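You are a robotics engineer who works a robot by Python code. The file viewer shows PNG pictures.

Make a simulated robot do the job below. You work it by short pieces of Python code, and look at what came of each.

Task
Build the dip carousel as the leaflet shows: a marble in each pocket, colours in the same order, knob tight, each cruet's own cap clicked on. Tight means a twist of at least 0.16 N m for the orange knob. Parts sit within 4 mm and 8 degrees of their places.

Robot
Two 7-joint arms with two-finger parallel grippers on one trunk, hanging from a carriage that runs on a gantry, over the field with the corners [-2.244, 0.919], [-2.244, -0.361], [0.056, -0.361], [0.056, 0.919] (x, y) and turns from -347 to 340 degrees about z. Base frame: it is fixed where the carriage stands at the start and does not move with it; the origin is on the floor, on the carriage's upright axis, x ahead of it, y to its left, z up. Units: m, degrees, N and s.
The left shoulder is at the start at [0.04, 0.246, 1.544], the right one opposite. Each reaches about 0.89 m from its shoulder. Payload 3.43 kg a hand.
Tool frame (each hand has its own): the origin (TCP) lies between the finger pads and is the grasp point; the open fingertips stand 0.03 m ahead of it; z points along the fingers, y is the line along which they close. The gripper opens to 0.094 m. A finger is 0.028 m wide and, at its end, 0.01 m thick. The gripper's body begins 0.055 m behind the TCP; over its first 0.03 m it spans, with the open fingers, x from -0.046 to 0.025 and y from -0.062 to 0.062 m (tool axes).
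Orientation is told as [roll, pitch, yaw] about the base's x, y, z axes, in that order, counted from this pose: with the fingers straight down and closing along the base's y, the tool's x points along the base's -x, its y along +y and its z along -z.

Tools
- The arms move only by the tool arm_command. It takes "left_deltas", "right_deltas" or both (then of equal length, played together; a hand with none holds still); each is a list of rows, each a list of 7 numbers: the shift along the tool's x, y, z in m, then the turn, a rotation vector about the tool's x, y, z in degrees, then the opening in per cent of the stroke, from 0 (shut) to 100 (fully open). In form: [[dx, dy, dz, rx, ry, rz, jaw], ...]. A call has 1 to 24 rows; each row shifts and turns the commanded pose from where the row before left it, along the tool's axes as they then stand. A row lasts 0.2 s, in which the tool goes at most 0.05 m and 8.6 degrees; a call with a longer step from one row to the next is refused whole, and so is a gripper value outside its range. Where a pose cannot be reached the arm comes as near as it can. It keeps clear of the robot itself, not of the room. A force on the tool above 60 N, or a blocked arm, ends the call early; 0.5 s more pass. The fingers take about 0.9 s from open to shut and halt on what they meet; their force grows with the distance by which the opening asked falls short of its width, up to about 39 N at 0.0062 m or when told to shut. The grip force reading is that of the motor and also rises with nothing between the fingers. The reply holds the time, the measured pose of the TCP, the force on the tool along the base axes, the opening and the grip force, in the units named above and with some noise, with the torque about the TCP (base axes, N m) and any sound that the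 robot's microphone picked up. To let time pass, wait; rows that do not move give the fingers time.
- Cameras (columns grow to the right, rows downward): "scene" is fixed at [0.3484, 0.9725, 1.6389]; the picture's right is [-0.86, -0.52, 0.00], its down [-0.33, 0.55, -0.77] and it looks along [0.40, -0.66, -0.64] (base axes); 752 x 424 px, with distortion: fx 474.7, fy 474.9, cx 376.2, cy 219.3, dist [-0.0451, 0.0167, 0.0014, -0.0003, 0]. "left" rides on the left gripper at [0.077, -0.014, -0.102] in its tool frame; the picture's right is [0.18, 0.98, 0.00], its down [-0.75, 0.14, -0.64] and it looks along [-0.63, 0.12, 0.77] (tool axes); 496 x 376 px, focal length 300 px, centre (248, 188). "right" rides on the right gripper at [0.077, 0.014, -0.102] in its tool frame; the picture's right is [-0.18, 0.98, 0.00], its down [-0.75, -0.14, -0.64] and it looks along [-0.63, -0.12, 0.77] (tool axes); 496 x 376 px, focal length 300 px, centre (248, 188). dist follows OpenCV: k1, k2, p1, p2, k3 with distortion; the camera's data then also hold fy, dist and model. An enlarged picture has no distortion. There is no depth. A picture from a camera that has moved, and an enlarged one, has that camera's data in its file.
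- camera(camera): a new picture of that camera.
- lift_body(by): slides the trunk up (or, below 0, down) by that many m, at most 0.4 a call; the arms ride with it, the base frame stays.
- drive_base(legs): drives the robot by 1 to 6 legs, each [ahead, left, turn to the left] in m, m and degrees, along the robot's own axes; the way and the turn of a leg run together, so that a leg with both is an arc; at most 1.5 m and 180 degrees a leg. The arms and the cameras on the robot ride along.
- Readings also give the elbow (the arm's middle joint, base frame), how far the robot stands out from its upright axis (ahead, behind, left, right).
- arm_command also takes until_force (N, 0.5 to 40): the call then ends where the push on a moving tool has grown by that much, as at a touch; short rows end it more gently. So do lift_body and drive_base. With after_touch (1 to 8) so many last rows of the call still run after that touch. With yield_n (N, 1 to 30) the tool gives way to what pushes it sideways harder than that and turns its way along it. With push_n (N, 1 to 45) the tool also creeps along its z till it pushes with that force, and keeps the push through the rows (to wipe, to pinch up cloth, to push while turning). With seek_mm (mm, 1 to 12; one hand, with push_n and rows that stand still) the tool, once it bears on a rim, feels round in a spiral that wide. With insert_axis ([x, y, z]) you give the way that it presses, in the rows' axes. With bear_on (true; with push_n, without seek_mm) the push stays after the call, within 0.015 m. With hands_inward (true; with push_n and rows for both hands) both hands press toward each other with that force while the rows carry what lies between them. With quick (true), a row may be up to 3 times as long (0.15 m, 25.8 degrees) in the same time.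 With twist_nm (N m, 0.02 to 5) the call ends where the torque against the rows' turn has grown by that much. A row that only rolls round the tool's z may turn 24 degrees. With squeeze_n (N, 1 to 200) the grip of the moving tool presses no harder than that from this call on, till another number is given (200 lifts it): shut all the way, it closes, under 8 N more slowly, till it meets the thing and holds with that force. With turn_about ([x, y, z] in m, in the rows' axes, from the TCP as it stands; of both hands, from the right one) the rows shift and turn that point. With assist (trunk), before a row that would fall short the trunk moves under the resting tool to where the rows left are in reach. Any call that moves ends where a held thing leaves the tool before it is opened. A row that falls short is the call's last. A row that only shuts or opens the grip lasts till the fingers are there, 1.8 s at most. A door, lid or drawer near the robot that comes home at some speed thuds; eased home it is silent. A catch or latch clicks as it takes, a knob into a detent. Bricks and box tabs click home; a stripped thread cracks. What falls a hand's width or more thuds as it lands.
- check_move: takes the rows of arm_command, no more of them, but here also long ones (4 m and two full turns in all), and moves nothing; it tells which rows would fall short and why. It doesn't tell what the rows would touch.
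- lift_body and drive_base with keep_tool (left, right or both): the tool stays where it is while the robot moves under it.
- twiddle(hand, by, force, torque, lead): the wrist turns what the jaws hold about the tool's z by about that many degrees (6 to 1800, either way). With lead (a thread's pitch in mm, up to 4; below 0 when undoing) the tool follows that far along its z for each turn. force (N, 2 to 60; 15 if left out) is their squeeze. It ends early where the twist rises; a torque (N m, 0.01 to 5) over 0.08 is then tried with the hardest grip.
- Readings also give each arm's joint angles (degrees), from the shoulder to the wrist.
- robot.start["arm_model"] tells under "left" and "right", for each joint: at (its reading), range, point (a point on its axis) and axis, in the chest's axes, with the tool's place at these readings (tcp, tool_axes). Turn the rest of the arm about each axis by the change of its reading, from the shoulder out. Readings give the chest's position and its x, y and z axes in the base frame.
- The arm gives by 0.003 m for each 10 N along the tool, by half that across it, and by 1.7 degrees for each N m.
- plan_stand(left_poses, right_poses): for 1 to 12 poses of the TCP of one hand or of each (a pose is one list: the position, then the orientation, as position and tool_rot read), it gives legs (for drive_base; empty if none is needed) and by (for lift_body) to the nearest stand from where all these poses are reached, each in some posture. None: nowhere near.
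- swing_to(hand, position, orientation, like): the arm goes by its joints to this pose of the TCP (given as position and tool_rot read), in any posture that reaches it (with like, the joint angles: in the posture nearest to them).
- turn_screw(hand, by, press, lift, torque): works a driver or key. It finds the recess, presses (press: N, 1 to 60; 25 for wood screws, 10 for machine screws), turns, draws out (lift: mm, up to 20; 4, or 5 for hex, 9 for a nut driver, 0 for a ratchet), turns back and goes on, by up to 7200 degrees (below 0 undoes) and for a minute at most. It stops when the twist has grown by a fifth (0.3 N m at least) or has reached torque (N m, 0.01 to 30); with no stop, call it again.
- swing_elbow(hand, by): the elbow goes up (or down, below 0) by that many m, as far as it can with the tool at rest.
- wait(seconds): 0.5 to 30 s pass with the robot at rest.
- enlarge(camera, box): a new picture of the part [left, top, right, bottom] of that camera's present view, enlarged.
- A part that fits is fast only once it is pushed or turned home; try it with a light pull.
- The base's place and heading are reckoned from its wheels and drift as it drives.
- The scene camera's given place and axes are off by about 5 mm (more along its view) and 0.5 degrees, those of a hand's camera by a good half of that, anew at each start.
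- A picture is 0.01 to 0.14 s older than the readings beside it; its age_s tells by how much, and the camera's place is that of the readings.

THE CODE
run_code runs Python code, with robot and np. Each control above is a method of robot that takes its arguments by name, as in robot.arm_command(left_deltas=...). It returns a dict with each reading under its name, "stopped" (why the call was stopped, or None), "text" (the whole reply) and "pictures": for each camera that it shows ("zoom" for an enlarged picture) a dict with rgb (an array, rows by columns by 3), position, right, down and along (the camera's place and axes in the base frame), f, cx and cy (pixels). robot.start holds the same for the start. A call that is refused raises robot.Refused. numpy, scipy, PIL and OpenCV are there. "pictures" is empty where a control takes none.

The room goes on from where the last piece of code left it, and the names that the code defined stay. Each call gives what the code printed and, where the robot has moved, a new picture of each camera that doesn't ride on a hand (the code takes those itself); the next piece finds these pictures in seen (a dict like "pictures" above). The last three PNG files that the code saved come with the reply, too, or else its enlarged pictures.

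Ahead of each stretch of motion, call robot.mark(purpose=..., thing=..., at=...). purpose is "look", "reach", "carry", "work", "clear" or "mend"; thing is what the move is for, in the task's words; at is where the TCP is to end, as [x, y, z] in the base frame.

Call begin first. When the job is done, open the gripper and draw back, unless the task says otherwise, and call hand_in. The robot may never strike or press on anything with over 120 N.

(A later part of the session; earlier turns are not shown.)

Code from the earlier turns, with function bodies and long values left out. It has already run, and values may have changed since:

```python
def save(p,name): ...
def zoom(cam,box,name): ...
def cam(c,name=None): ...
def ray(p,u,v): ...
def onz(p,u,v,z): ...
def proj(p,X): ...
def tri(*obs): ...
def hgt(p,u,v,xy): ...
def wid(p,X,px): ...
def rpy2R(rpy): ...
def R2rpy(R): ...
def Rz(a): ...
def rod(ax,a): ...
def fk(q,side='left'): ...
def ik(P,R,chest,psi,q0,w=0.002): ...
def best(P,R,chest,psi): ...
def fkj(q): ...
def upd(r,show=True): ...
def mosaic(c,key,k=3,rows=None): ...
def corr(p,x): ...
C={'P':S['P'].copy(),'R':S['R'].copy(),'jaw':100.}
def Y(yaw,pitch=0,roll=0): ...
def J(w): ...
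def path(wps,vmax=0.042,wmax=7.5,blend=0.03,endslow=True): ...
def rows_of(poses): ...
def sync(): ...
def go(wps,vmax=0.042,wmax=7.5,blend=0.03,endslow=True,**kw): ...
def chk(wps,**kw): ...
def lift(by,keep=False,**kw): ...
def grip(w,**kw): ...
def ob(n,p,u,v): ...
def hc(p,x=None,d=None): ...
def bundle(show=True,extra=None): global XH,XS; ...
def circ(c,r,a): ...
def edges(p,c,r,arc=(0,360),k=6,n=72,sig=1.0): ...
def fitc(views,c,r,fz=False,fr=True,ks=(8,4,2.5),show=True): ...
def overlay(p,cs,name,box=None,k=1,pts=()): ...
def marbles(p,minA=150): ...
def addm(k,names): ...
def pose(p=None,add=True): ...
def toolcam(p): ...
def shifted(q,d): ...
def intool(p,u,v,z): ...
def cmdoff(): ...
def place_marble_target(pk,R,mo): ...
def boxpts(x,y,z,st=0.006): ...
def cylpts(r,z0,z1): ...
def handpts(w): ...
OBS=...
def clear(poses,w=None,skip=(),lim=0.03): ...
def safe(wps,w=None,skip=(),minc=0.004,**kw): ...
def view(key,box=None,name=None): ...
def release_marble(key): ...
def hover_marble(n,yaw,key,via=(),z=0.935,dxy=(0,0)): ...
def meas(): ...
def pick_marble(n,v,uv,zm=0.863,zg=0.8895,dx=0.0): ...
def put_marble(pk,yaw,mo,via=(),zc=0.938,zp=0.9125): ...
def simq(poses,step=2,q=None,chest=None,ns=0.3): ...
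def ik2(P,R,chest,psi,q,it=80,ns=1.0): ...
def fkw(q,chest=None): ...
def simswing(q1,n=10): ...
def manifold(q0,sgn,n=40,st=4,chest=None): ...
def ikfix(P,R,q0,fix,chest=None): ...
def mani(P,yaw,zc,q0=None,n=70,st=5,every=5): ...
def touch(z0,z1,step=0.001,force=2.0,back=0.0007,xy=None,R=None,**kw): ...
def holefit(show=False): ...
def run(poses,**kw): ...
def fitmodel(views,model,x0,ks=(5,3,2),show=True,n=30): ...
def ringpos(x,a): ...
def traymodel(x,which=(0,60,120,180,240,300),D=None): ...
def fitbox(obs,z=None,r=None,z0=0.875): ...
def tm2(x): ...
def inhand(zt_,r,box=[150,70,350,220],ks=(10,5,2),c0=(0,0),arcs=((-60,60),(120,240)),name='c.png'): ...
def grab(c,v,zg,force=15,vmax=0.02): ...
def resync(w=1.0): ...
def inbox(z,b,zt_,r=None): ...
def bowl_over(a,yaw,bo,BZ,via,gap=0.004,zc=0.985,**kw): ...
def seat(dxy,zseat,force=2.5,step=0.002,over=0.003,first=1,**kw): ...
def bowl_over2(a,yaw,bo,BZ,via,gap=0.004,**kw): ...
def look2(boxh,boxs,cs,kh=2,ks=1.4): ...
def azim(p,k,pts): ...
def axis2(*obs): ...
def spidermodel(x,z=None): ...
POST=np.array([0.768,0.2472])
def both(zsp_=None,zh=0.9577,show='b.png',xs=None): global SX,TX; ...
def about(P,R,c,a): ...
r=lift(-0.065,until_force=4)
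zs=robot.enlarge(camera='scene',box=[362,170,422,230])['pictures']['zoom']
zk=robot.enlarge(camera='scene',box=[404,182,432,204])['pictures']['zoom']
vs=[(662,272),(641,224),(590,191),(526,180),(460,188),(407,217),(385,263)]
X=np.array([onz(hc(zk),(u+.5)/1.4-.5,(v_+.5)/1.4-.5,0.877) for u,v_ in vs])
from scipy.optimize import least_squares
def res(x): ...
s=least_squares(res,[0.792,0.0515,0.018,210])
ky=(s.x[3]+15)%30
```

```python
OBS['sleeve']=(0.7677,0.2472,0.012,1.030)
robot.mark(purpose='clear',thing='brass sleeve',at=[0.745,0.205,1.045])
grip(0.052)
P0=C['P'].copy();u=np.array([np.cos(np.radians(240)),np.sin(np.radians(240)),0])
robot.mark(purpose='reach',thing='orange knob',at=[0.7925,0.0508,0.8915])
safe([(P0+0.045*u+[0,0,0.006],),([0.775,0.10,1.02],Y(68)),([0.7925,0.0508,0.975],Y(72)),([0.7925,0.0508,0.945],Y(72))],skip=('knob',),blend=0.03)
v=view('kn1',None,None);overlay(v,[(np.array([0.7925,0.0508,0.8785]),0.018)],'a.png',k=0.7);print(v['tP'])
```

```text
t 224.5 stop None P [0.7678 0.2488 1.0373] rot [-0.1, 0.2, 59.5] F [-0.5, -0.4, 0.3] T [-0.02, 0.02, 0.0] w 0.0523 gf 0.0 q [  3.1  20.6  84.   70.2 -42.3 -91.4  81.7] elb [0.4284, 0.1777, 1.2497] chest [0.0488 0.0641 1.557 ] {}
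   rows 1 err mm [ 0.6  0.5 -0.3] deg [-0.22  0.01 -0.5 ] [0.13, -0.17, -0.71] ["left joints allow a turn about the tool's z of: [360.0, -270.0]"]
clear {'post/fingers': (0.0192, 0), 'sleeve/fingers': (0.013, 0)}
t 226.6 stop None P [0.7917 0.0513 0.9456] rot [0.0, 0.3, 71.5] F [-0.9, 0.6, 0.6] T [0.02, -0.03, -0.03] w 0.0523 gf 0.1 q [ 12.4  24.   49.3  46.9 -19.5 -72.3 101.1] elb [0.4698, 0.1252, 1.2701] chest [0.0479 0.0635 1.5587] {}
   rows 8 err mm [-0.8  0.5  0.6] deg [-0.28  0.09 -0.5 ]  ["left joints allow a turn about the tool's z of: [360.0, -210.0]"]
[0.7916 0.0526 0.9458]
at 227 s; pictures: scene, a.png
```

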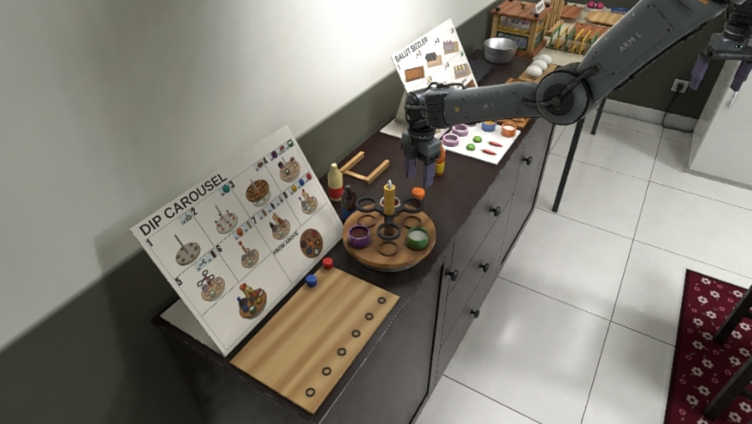

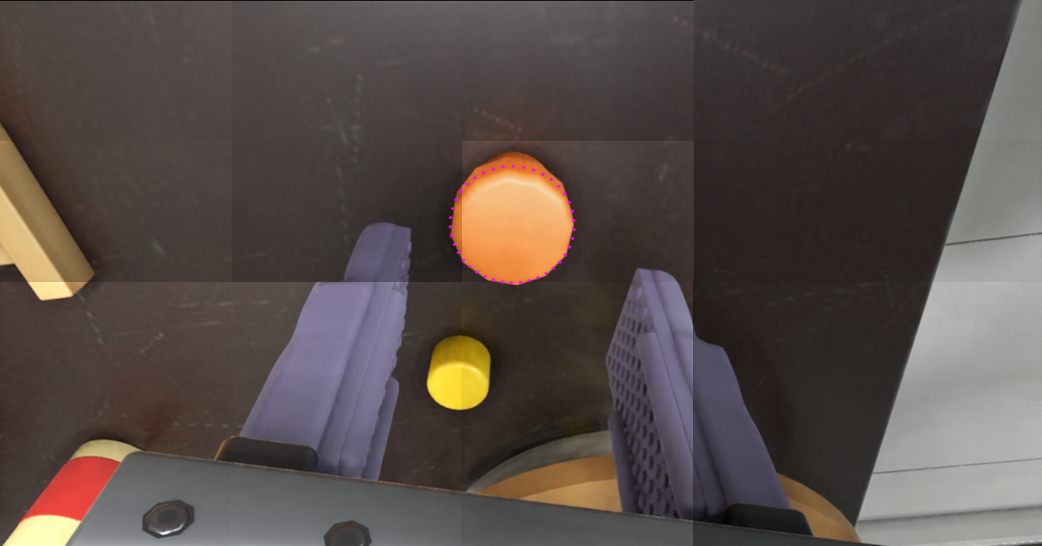

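```python
v=view('kn1z',[200,65,290,145],None)
overlay(v,[(np.array([0.7925,0.0508,0.877]),0.018),(np.array([0.7925,0.0508,0.8495]),0.0125)],'a.png',k=2);print(v['tP'],v['tR'].round(3))
zs=robot.enlarge(camera='scene',box=[378,174,402,194])['pictures']['zoom'];overlay(zs,[(np.r_[POST[:2],1.0415],0.004),(np.r_[POST[:2],1.028],0.012)],'b.png',k=1.4)
```

```text
[0.7916 0.0526 0.9458] [[-0.317 -0.948 -0.001]
 [-0.948  0.317 -0.007]
 [ 0.007 -0.001 -1.   ]]
at 227 s; pictures: a.png, b.png
```

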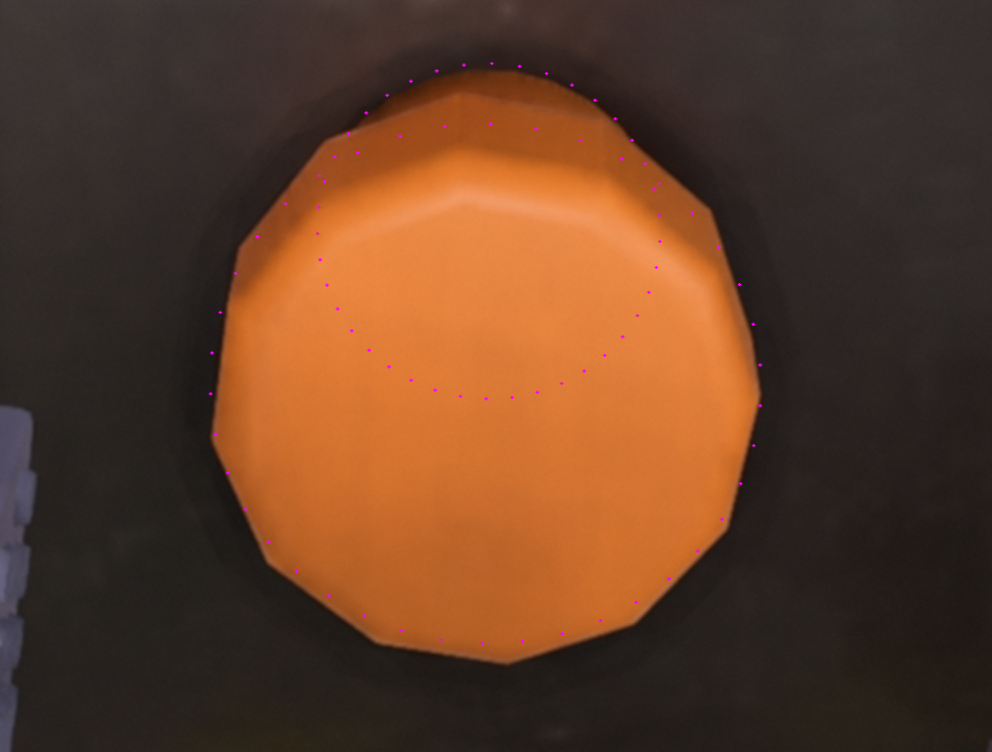

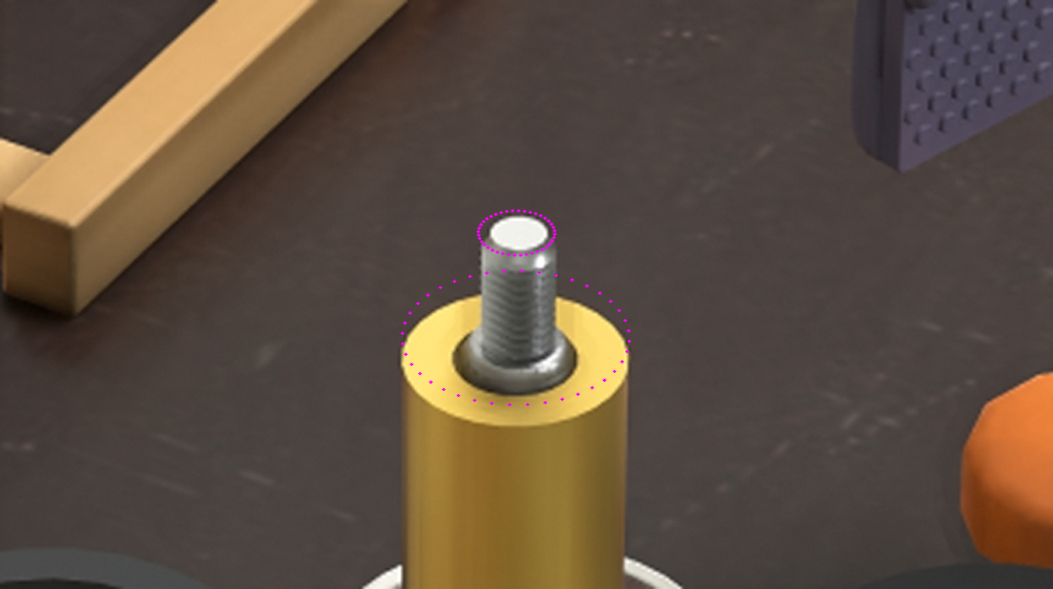

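```python
top=[(760,395),(727,528),(635,623),(507,664),(376,642),(267,562),(212,438)];low=[(239,247),(326,141),(461,92),(606,116),(711,209)]
def kfit(v,top,low,k=2,zt=0.877,x0=None):
    q=hc(v);uv=(np.array(top+low)+.5)/k-.5
    def res(x):
        a=np.radians(x[3]+30*np.arange(12));z=np.r_[[zt]*len(top),[x[4]]*len(low)]
        return (proj(q,np.c_[x[0]+x[2]*np.cos(a),x[1]+x[2]*np.sin(a),z])-uv).ravel()
    best=None
    for sg in (1,-1):
        def r2(x):
            a=np.radians(x[3]+sg*30*np.arange(len(uv)));z=np.r_[[zt]*len(top),[x[4]]*len(low)]
            return (proj(q,np.c_[x[0]+x[2]*np.cos(a),x[1]+x[2]*np.sin(a),z])-uv).ravel()
        for a0 in range(0,360,60):
            s=least_squares(r2,x0 or [0.7925,0.0508,0.018,a0,zt-0.01],x_scale=[1e-3,1e-3,1e-3,1,1e-3])
            if s.x[2]>0 and (best is None or s.cost<best.cost):best=s
    print(best.x,np.abs(best.fun).max().round(1),'flat',(best.x[3]+15)%30);return best.x
for zt in (0.875,0.877): x=kfit(v,top,low,zt=zt)
print(onz(hc(v),(500+.5)/2-.5,(70+.5)/2-.5,0.8495))
```

```text
[  0.7929   0.0531   0.0184 176.96     0.8653] 1.7 flat 11.960000257969568
[  0.7927   0.0522   0.0182 176.96     0.8674] 1.7 flat 11.960000252494154
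[0.79   0.039  0.8495]
at 227 s; pictures: none, as the robot has not moved
```

```python
lift(-0.042)
P0=C['P'].copy()
go([([P0[0]+0.0007,P0[1]-0.0006,0.8915],)],vmax=0.006)
v=view('kn2',[190,120,310,230],None);overlay(v,[(np.r_[v['tP'][:2],0.877],0.018)],'a.png',k=2);print(v['tP'])
```

```text
t 227.7 stop None P [0.7905 0.0504 0.9033] rot [-0.1, 0.3, 71.5] F [-0.7, -0.3, -0.2] T [0.02, 0.0, -0.01] w 0.0523 gf 0.0 q [ 12.4  24.4  49.   46.2 -20.2 -71.7 101.9] elb [0.4684, 0.1283, 1.2349] chest [0.0484 0.0636 1.5184] {}
   err mm [-2.  -0.4  0.3]
t 228.9 stop None P [0.7909 0.05   0.8927] rot [0.0, 0.3, 71.5] F [-0.9, 0.1, -0.1] T [0.02, 0.03, 0.01] w 0.0523 gf 0.1 q [ 13.4  25.5  47.7  42.  -18.8 -68.9 101. ] elb [0.4754, 0.1241, 1.2345] chest [0.0484 0.0636 1.5184] {}
   rows 4 err mm [-2.3 -0.2  1.2] deg [-0.28  0.09 -0.5 ]  ["left joints allow a turn about the tool's z of: [360.0, -210.0]"]
[0.7923 0.0516 0.8927]
at 229 s; pictures: scene, a.png
```

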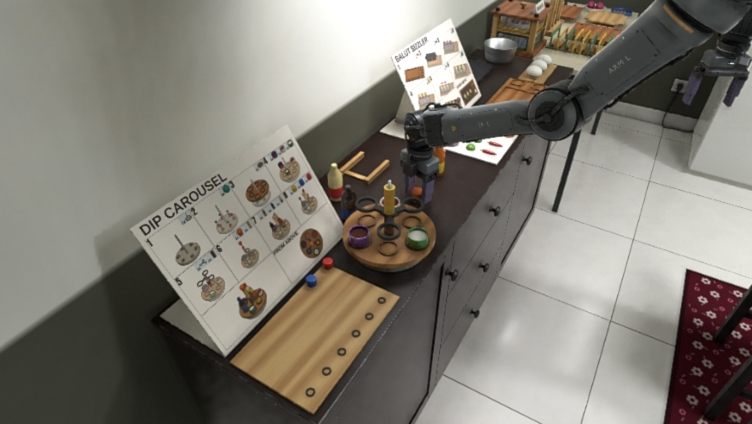

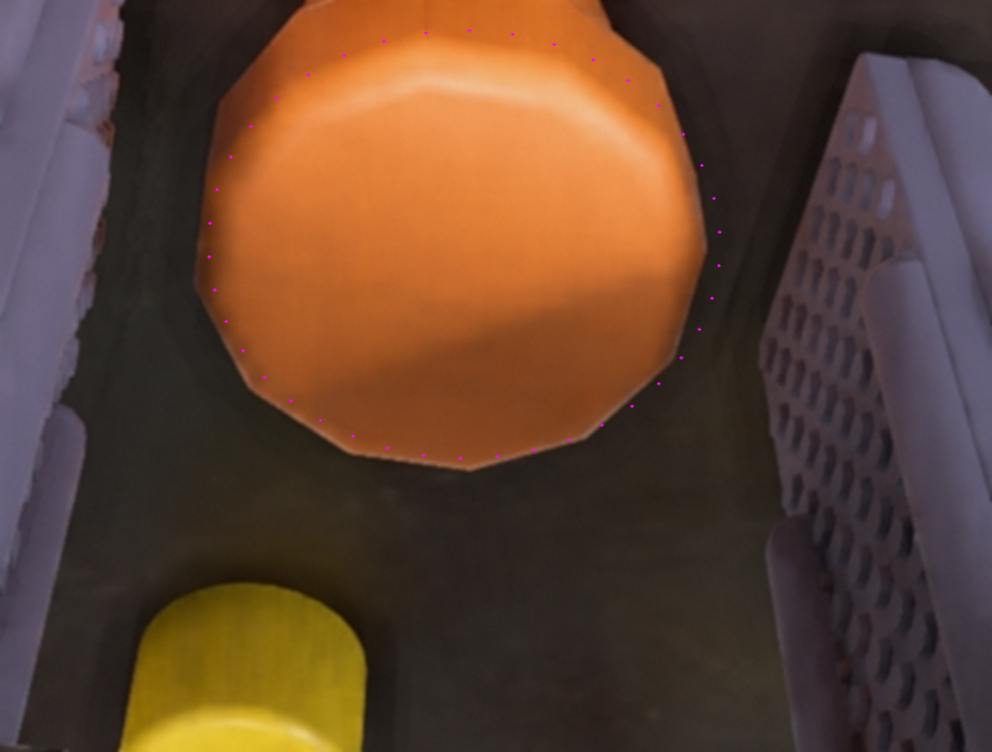

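```python
top=[(707,245),(676,357),(587,437),(471,470),(350,453),(248,386),(195,285)];low=[(220,100),(306,5)]
for zt in (0.877,0.878): x=kfit(v,top,low,zt=zt);print(v['tR'].T@(np.r_[x[:2],zt]-v['tP']))
r=grip(0,squeeze_n=25)
v=view('kn3',[190,100,310,210],None);overlay(v,[(v['tP']+v['tR']@[0,0,0.015],0.018)],'a.png',k=2);print(v['tP'])
```

```text
[  0.7934   0.0521   0.0183 176.8752   0.8666] 3.1 flat 11.875158468352197
[-0.001  -0.0009  0.0157]
[  0.7933   0.0515   0.0181 176.8752   0.8677] 3.1 flat 11.875158545200009
[-0.0003 -0.001   0.0147]
t 230.3 stop None P [0.7911 0.0499 0.8928] rot [-0.1, 0.3, 71.5] F [0.2, 0.7, -0.2] T [-0.01, -0.03, -0.01] w 0.0342 gf 22.5 q [ 13.4  25.5  47.7  42.  -18.8 -68.9 101. ] elb [0.4754, 0.1241, 1.2345] chest [0.0484 0.0636 1.5184] {}
   rows 1 err mm [-2.1 -0.3  1.3] deg [-0.32 -0.   -0.5 ] [0.1, -0.07, 0.21] ["left joints allow a turn about the tool's z of: [360.0, -210.0]"]
[0.7925 0.0515 0.8929]
at 230 s; pictures: scene, a.png
```

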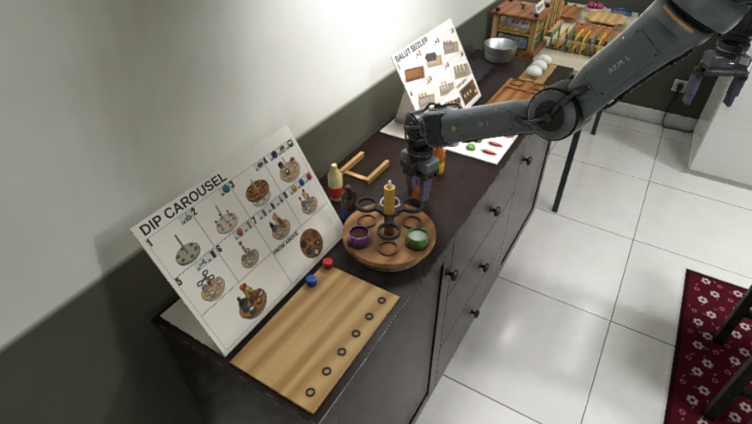

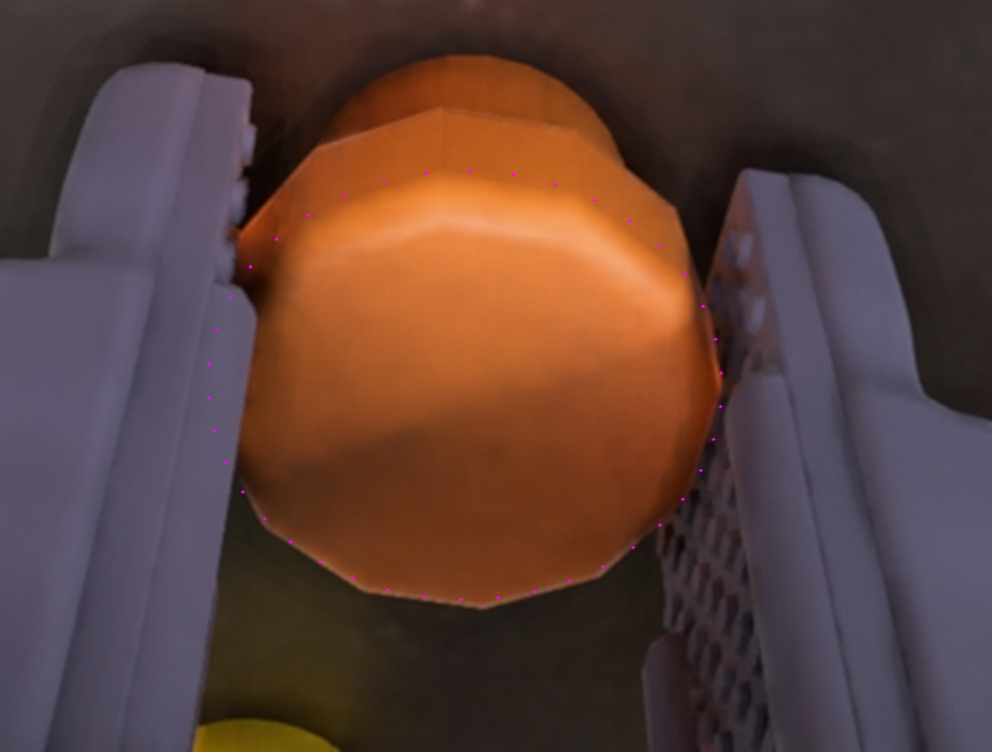

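```python
GK=0.0433
tgt=np.array([0.7670,0.2477,1.0415+GK+0.005])
robot.mark(purpose='carry',thing='orange knob',at=[0.767,0.2477,1.083])
lift(0.10)
del OBS['knob']
r=safe([([0.786,0.10,1.07],Y(69)),([0.772,0.205,1.105],Y(62)),([tgt[0],tgt[1],1.102],Y(60)),(tgt,Y(60))],w=0.035,skip=('post','sleeve'),blend=0.025)
v=view('kn4',[190,60,310,200],None);overlay(v,[(np.r_[POST[:2],1.0252],0.012)],'a.png',k=2);print(v['tP'])
zs=robot.enlarge(camera='scene',box=[372,163,408,199])['pictures']['zoom'];overlay(zs,[],'b.png',k=1.4)
```

```text
t 232.1 stop None P [0.7924 0.0497 0.9919] rot [-0.1, 0.3, 71.5] F [-0.7, 0.3, -0.9] T [0.02, 0.01, 0.04] w 0.0342 gf 22.8 q [ 13.1  25.3  47.8  43.1 -19.6 -69.7 101.8] elb [0.4762, 0.1255, 1.3321] chest [0.0478 0.0634 1.6146] {}
   err mm [-0.8 -0.5  0.4]
clear {}
t 234.2 stop None P [0.7684 0.248  1.0903] rot [0.0, 0.1, 59.5] F [0.0, 0.7, 0.3] T [-0.04, -0.02, -0.03] w 0.0342 gf 22.9 q [  2.3  21.3  83.3  68.3 -43.3 -89.7  83.4] elb [0.43, 0.1876, 1.3133] chest [0.0482 0.0623 1.617 ] {}
   rows 8 err mm [1.4 0.3 0.5] deg [-0.09  0.05 -0.5 ]  ["left joints allow a turn about the tool's z of: [360.0, -270.0]"]
[0.7688 0.2499 1.0886]
at 234 s; pictures: scene, a.png, b.png
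```

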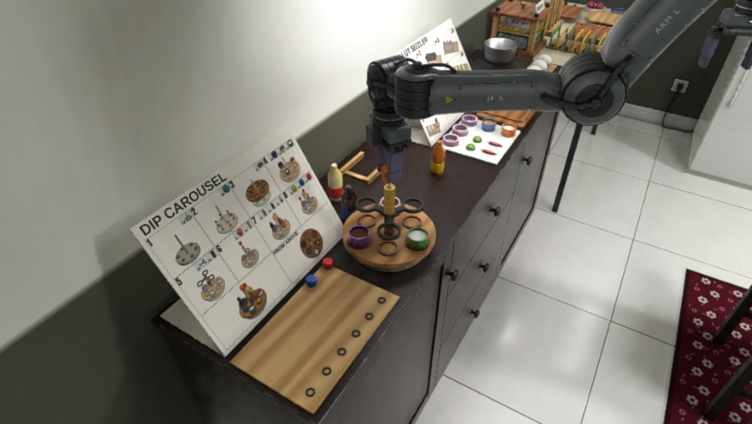

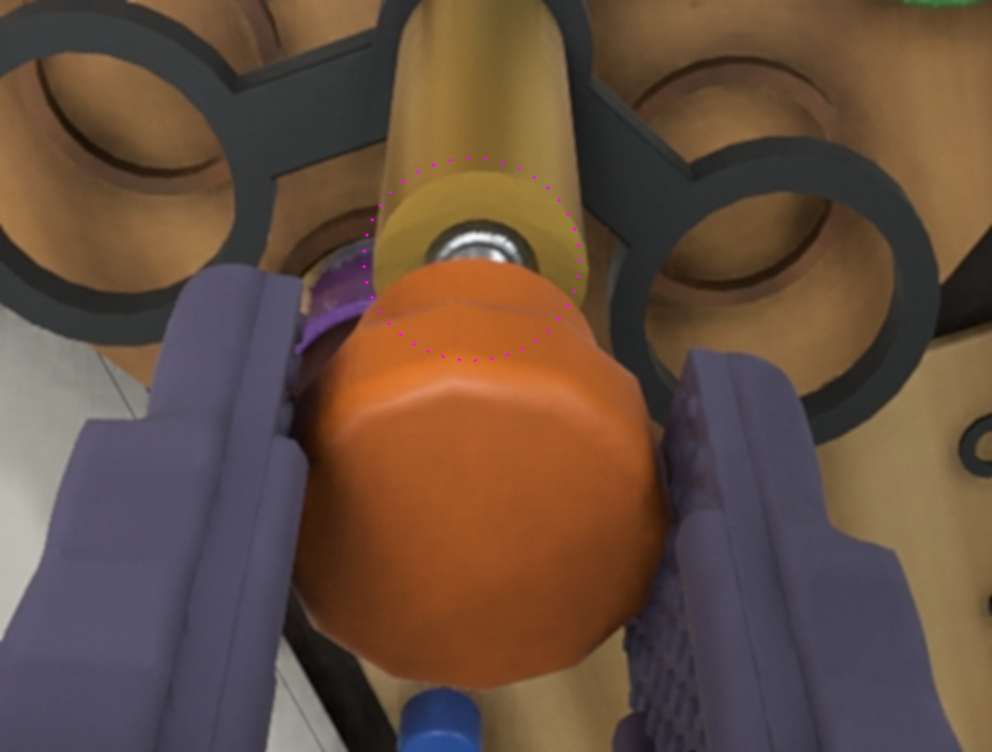

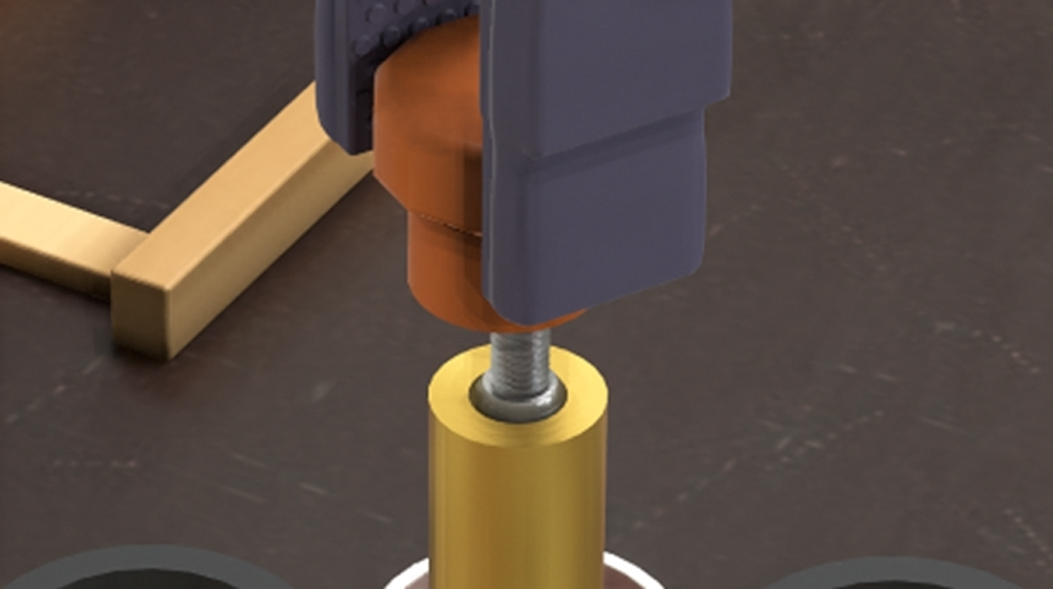

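```python
zs2=robot.enlarge(camera='scene',box=[378,170,402,190])['pictures']['zoom'];overlay(zs2,[],'b.png',k=1.4)
v2=view('kn5',[218,80,278,135],None);overlay(v2,[],'a.png',k=2)
```

```text
at 234 s; pictures: b.png, a.png
```

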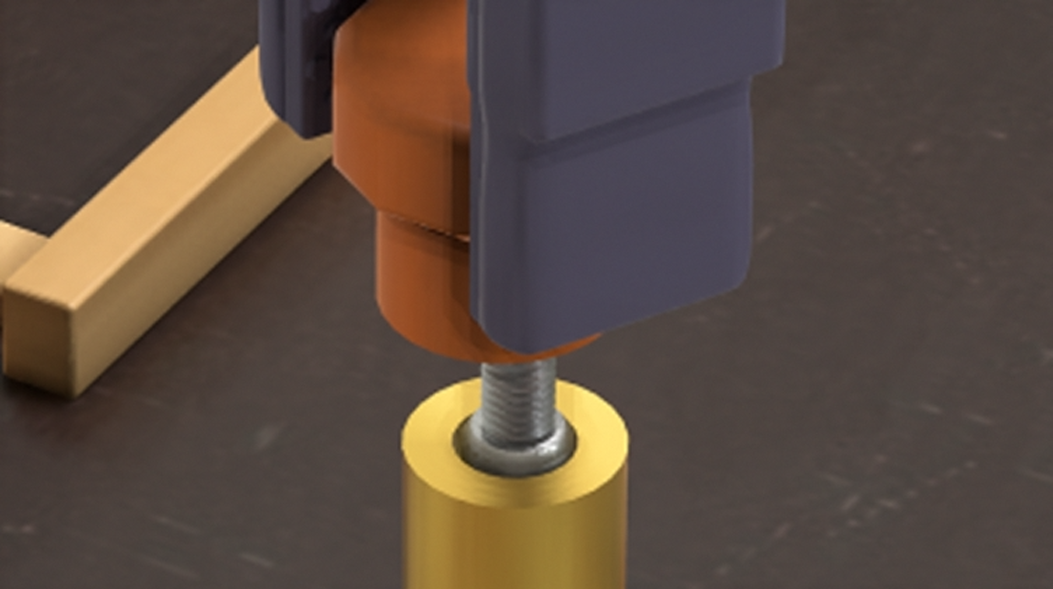

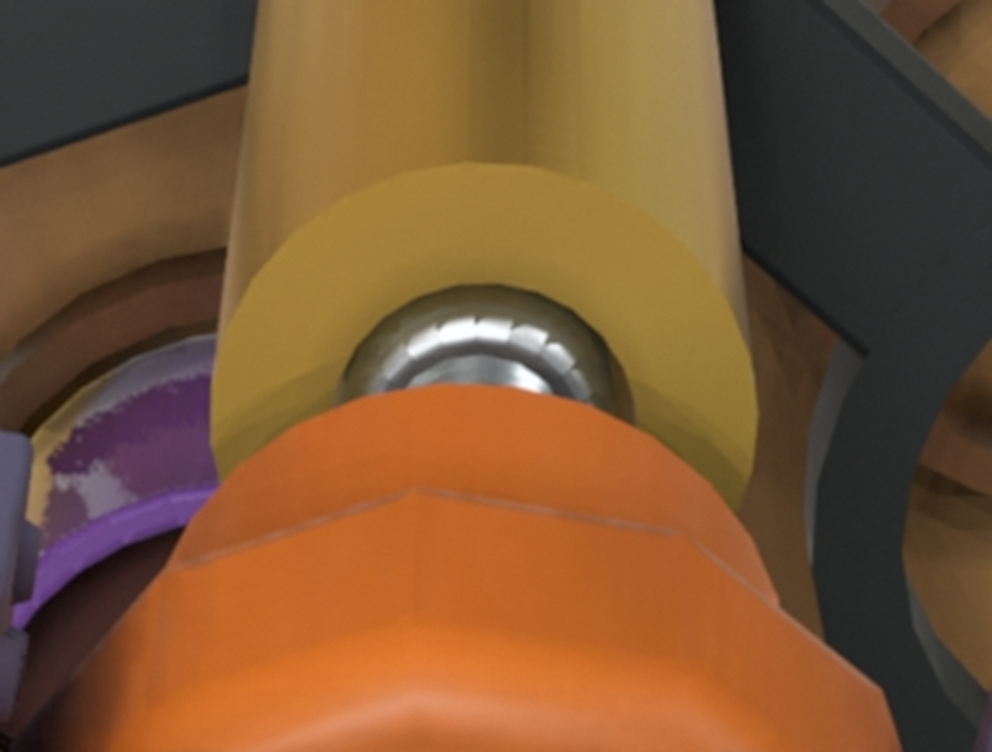

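```python
def cfit(p,k,pts,z,r=None):
    X=np.array([onz(hc(p),(u+.5)/k-.5,(w+.5)/k-.5,z) for u,w in pts])[:,:2]
    f=lambda x:np.hypot(X[:,0]-x[0],X[:,1]-x[1])-(r or x[2])
    s=least_squares(f,[*POST[:2],0.012],x_scale=1e-3);print('  c',s.x.round(5),'res mm',(np.abs(s.fun).max()*1000).round(2));return s.x
zb=1.0466
hs=[(175,555),(190,520),(235,466),(300,421),(365,396),(430,384),(500,383),(570,398),(640,427),(700,473),(748,530),(775,590)]
ss=[(377,295),(384,316),(402,336),(430,351),(470,361),(520,363),(560,356),(600,336)]
hsl=[(211,400),(222,335),(262,265),(330,205),(400,173),(480,161),(560,171),(640,208),(712,280),(748,350),(759,415)]
ssl=[(401,440),(412,412),(445,387),(590,391),(620,414),(629,442),(620,469),(590,491),(550,504),(515,507),(470,502),(430,485),(408,463)]
a=cfit(v2,2,hs,zb);b=cfit(v2,2,hsl,1.0252);print('hand',(b-a)[:2]*1000)
a2=cfit(zs2,1.4,ss,zb);b2=cfit(zs2,1.4,ssl,1.0252);print('scene',(b2-a2)[:2]*1000)
for r_ in (0.0125,0.013):
    a=cfit(v2,2,hs,zb,r_);a2=cfit(zs2,1.4,ss,zb,r_);print(r_,(b-a)[:2]*1000,(b2-a2)[:2]*1000)
print(axis2(azim(v2,2,[(380,390),(575,395)]),azim(zs2,1.4,[(482,400),(555,400)])))
```

```text
c [0.7684 0.2494 0.0128] res mm 0.12
  c [0.7676 0.249  0.0121] res mm 0.09
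hand [-0.8503 -0.4008]
  c [0.7679 0.2505 0.013 ] res mm 0.1
  c [0.7681 0.247  0.012 ] res mm 0.17
scene [ 0.1652 -3.4235]
  c [0.7683 0.249  0.012 ] res mm 0.2
  c [0.7678 0.2511 0.012 ] res mm 0.3
0.0125 [-0.701  -0.0293] [ 0.292  -4.0474]
  c [0.7685 0.2496 0.012 ] res mm 0.21
  c [0.7679 0.2505 0.012 ] res mm 0.1
0.013 [-0.9325 -0.6047] [ 0.1666 -3.4305]
  axis [0.7674 0.2477] r [np.float64(0.0043), np.float64(0.0038)]
[0.7674 0.2477]
at 234 s; pictures: none, as the robot has not moved
```

```python
P0=C['P'].copy();xy=P0[:2]+[-0.0007,-0.0013]
r=run([(np.r_[xy,P0[2]-0.001],C['R'],0),(np.r_[xy,P0[2]-0.002],C['R'],0)],until_force=3)
zs2=robot.enlarge(camera='scene',box=[378,170,402,190])['pictures']['zoom'];overlay(zs2,[],'b.png',k=1.4)
v2=view('kn5',[218,80,278,135],None);overlay(v2,[],'a.png',k=2);print(v2['tP'])
```

```text
t 235.0 stop None P [0.7669 0.2465 1.0874] rot [0.0, 0.1, 59.5] F [-0.2, 1.0, 0.7] T [0.01, -0.03, -0.03] w 0.0342 gf 22.7 q [  2.3  20.9  83.1  68.7 -43.3 -89.6  83.5] elb [0.4298, 0.1877, 1.3109] chest [0.0481 0.0623 1.617 ] {}
   rows 2 err mm [ 0.6  0.1 -0.4] deg [-0.09  0.05 -0.5 ]  ["left joints allow a turn about the tool's z of: [360.0, -270.0]"]
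[0.7678 0.248  1.0893]
at 235 s; pictures: scene, b.png, a.png
```

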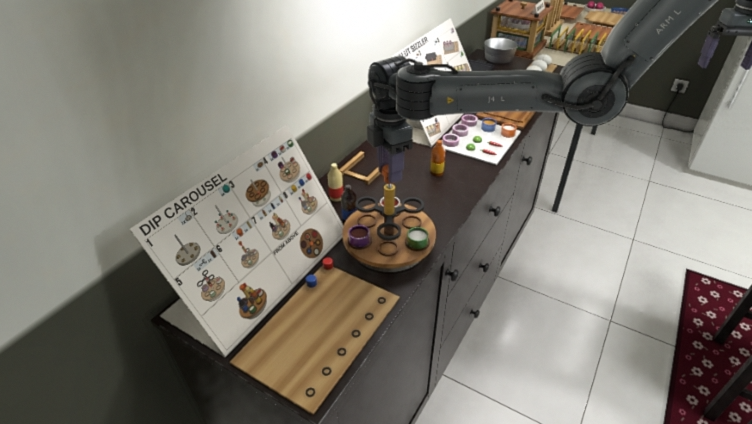

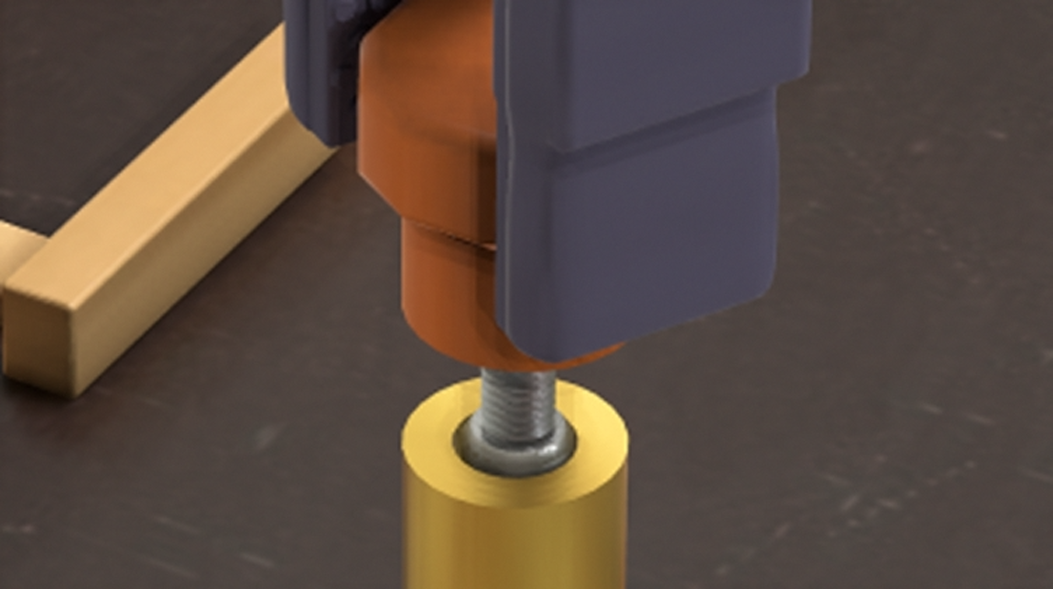

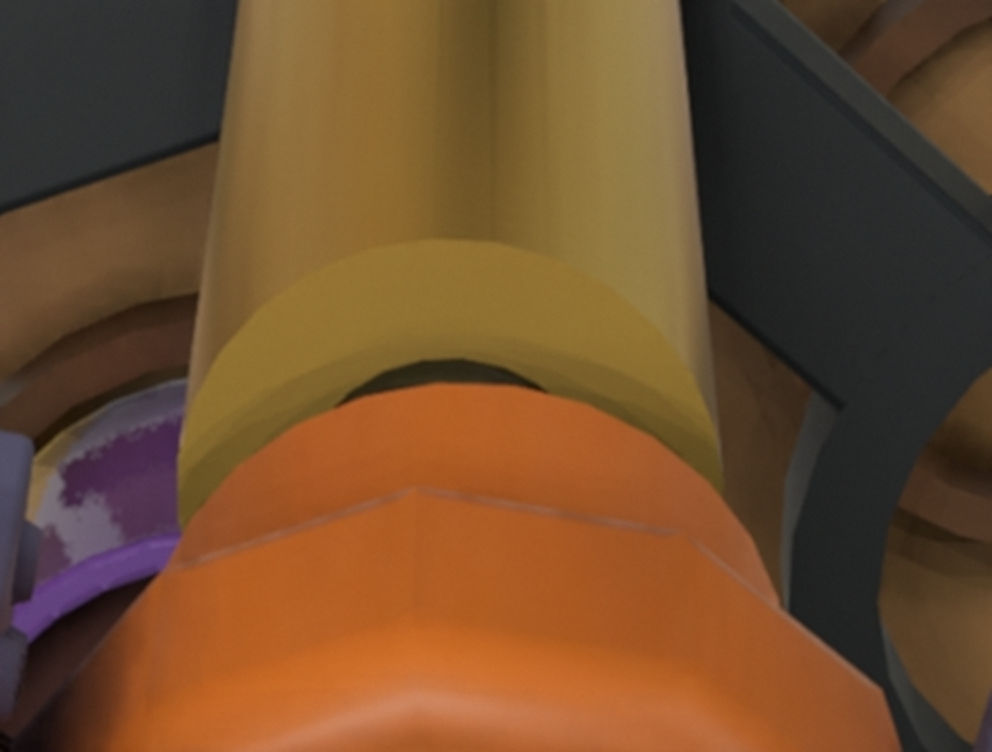

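```python
P0=C['P'].copy();xy=P0[:2]+[0.0009,-0.0005]
ps=[(np.r_[xy,P0[2]-dz],C['R'],0) for dz in (0.0007,0.0017,0.0027,0.0037,0.0047,0.0057,0.0067,0.0077,0.0087,0.0097,0.0107,0.0117,0.0127,0.0137)]
r=run(ps,until_force=2.5)
zs2=robot.enlarge(camera='scene',box=[378,170,402,190])['pictures']['zoom'];overlay(zs2,[],'b.png',k=1.4)
v2=view('kn5',[218,80,278,135],None);overlay(v2,[],'a.png',k=2);print(v2['tP'],C['P'])
```

```text
t 236.8 stop stopped in row 7 (left hand): the force on the tool changed by as much as was asked; the commanded pose now lies on the row's line, as far along as the tool got P [0.7681 0.2459 1.0849] rot [0.0, 0.1, 59.5] F [-0.1, 0.5, -0.2] T [-0.02, 0.01, 0.01] w 0.0342 gf 23.3 q [  2.   21.   82.5  68.1 -42.7 -88.9  83.5] elb [0.4285, 0.1855, 1.3113] chest [0.0481 0.0623 1.617 ] {}
    ["left joints allow a turn about the tool's z of: [360.0, -260.0]"]
[0.7677 0.2466 1.0847] [0.7672 0.2459 1.0849]
at 237 s; pictures: scene, b.png, a.png
```

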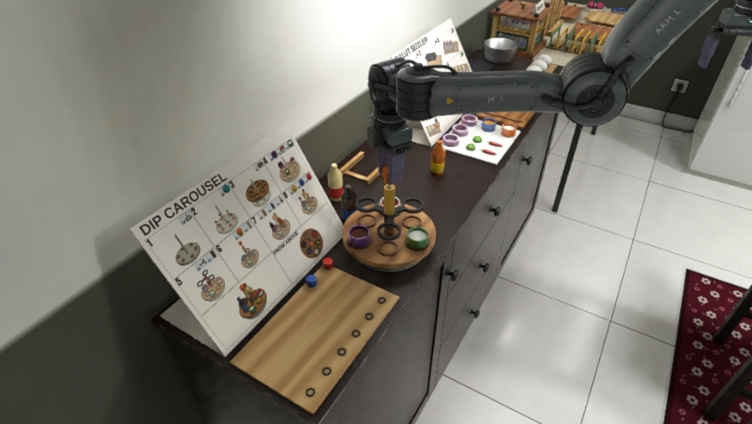

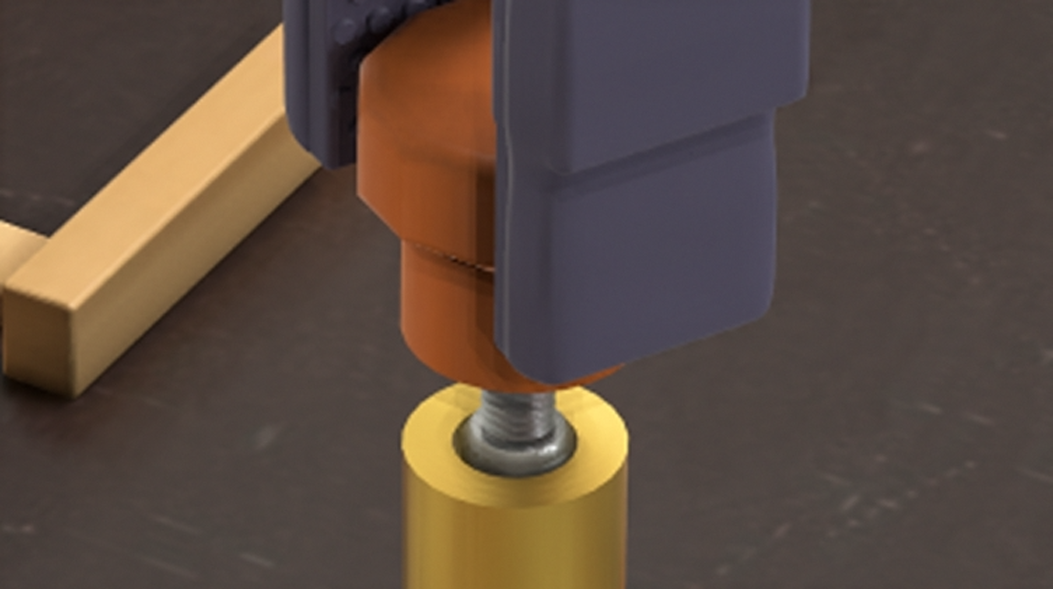

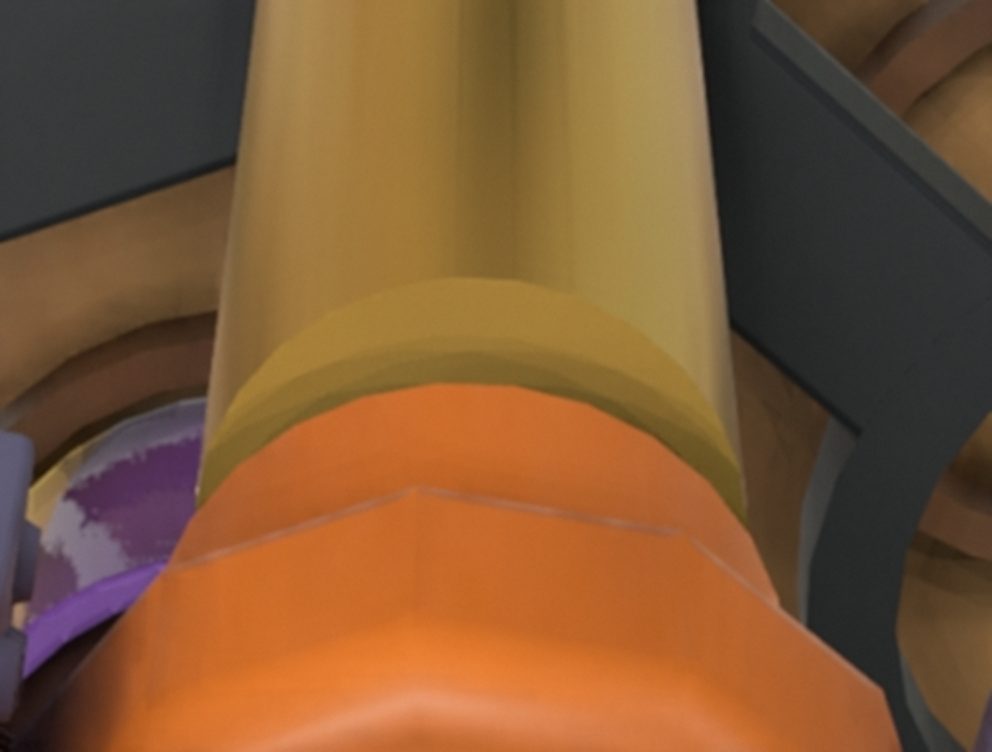

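```python
robot.mark(purpose='work',thing='orange knob',at=[0.7677,0.2465,1.072])
sh=C['R'].T@np.array([0.0005,0.0002,0])
rows=[[float(sh[0]),float(sh[1]),0,0,0,0,0]]+[[0,0,0,0,0,a,0] for a in (8,14,20,22,22,22,22,22,22,20,12,4)]
print(robot.check_move(left_deltas=rows)['text'])
r=upd(robot.arm_command(left_deltas=rows,push_n=4,twist_nm=0.15,turn_about=[-0.0003,0,0]));print(r['text'])
zs2=robot.enlarge(camera='scene',box=[378,170,402,190])['pictures']['zoom'];overlay(zs2,[],'b.png',k=1.4)
v2=view('kn5',[218,80,278,135],None);overlay(v2,[],'a.png',k=2);print(v2['tP'])
```

```text
every row is in reach
t 239.9 stop None P [0.7686 0.2465 1.0754] rot [-0.3, -0.2, -150.7] F [-1.7, 0.5, 3.6] T [-0.05, 0.03, 0.06] w 0.0342 gf 23.0 q [-25.4  48.7  40.8  54.8 -73.1 -33.8 -60.2] elb [0.4979, 0.3123, 1.4164] chest [0.0483 0.0624 1.6169] {}
t: 239.9
left_position: [0.7686, 0.2465, 1.0754]
left_tool_rot: [-0.3, -0.2, -150.7]
left_force: [-1.7, 0.5, 3.6]
left_torque: [-0.05, 0.03, 0.06]
left_gripper_width: 0.0342
left_finger_force: 23.0
left_joint angles: [-25.4, 48.7, 40.8, 54.8, -73.1, -33.8, -60.2]
left_elbow: [0.4979, 0.3123, 1.4164]
right_position: [0.2027, -0.4467, 1.2081]
right_tool_rot: [-0.1, 0.0, -64.2]
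right_force: [-0.3, 0.4, -0.9]
right_torque: [0.0, -0.01, -0.03]
right_gripper_width: 0.094
right_finger_force: 0.1
right_joint angles: [76.2, 15.8, -93.6, 72.0, -78.8, -10.3, 145.7]
right_elbow: [-0.0714, -0.3986, 1.535]
left joints allow a turn about the tool's z of: [160.0, -360.0]
trunk travel left (down, up): [-0.77, 0.011]
robot x, y, heading: [0.0487, 0.0615, -64.2]
stands out: [0.599, 0.11, 0.832, 0.38]
chest position: [0.0483, 0.0624, 1.6169]
chest axes: [[0.4348, -0.9005, -0.0001], [0.9005, 0.4348, 0.0002], [-0.0002, -0.0002, 1.0]]
[0.7682 0.2477 1.0754]
at 240 s; pictures: scene, b.png, a.png
```

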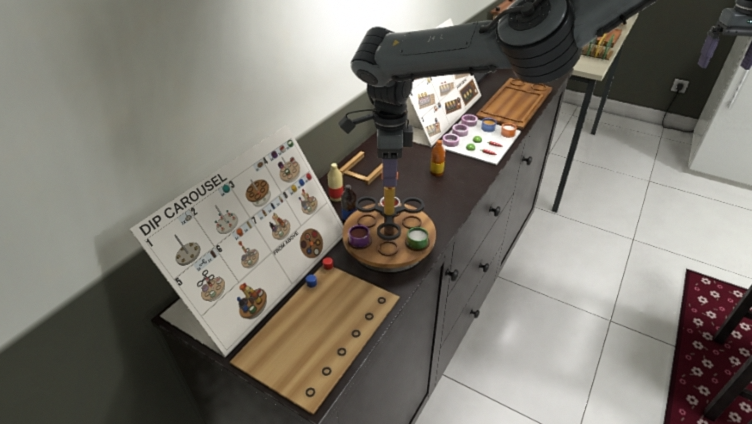

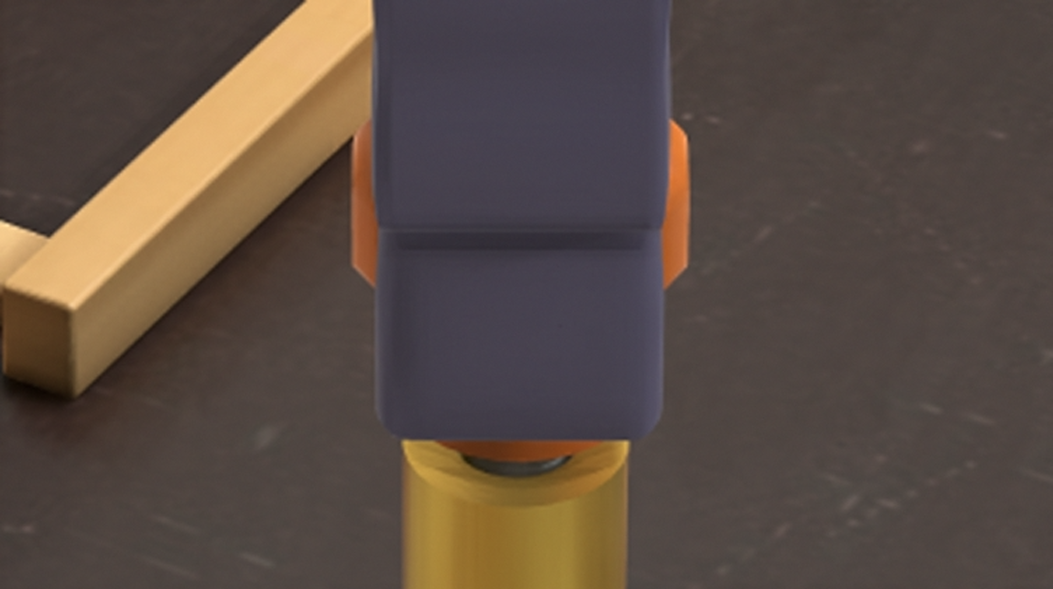

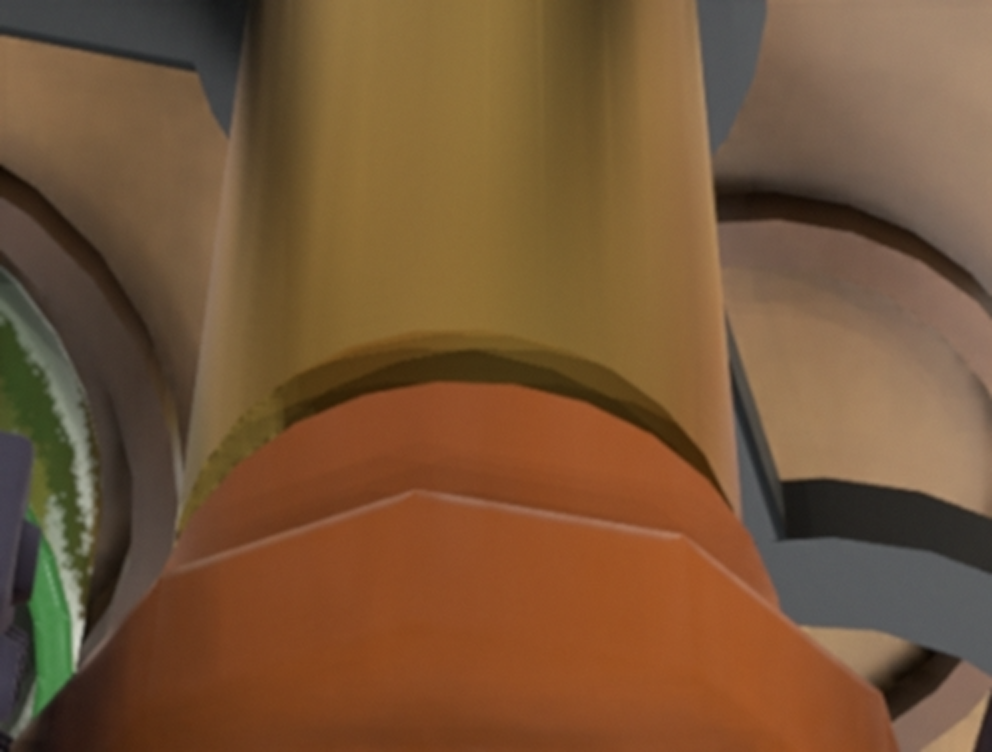

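```python
ref0=robot.enlarge(camera='scene',box=[338,215,440,280])['pictures']['zoom'];overlay(ref0,[],'a.png',k=1.4)
r=upd(robot.twiddle(hand='left',by=1440,force=15,torque=0.08,lead=1.25));print(r['text'])
zs2=robot.enlarge(camera='scene',box=[378,170,402,190])['pictures']['zoom'];overlay(zs2,[],'b.png',k=1.4)
ref1=robot.enlarge(camera='scene',box=[338,215,440,280])['pictures']['zoom'];overlay(ref1,[],'c.png',k=1.4)
```

```text
t 304.6 stop None P [0.7693 0.2461 1.0739] rot [0.9, -0.1, 68.6] F [-0.5, -0.1, 0.3] T [-0.02, -0.02, 0.01] w 0.0522 gf 0.1 q [ -29.3   85.6  -32.1   67.5  -30.5   16.2 -150.5] elb [0.5892, 0.2764, 1.5665] chest [0.0482 0.0623 1.617 ] {}
t: 304.6
left_position: [0.7693, 0.2461, 1.0739]
left_tool_rot: [0.9, -0.1, 68.6]
left_force: [-0.5, -0.1, 0.3]
left_mean force: [-0.5, 0.55, -0.81]
left_torque: [-0.02, -0.02, 0.01]
left_gripper_width: 0.0522
left_finger_force: 0.1
left_joint angles: [-29.3, 85.6, -32.1, 67.5, -30.5, 16.2, -150.5]
left_elbow: [0.5892, 0.2764, 1.5665]
right_position: [0.2026, -0.4469, 1.2082]
right_tool_rot: [-0.1, 0.0, -64.2]
right_force: [0.4, 0.2, -0.2]
right_mean force: [0.12, -0.12, -0.01]
right_torque: [0.0, 0.01, -0.02]
right_gripper_width: 0.094
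right_finger_force: 0.1
right_joint angles: [76.2, 15.8, -93.6, 72.0, -78.8, -10.3, 145.7]
right_elbow: [-0.0714, -0.3986, 1.535]
trunk travel left (down, up): [-0.77, 0.011]
robot x, y, heading: [0.0487, 0.0615, -64.2]
stands out: [0.599, 0.094, 0.78, 0.38]
chest position: [0.0482, 0.0623, 1.617]
chest axes: [[0.4348, -0.9005, 0.0], [0.9005, 0.4348, 0.0], [0.0, 0.0, 1.0]]
fingers rolled: 1040.0
strokes: 7
at 305 s; pictures: scene, a.png, b.png, c.png
```

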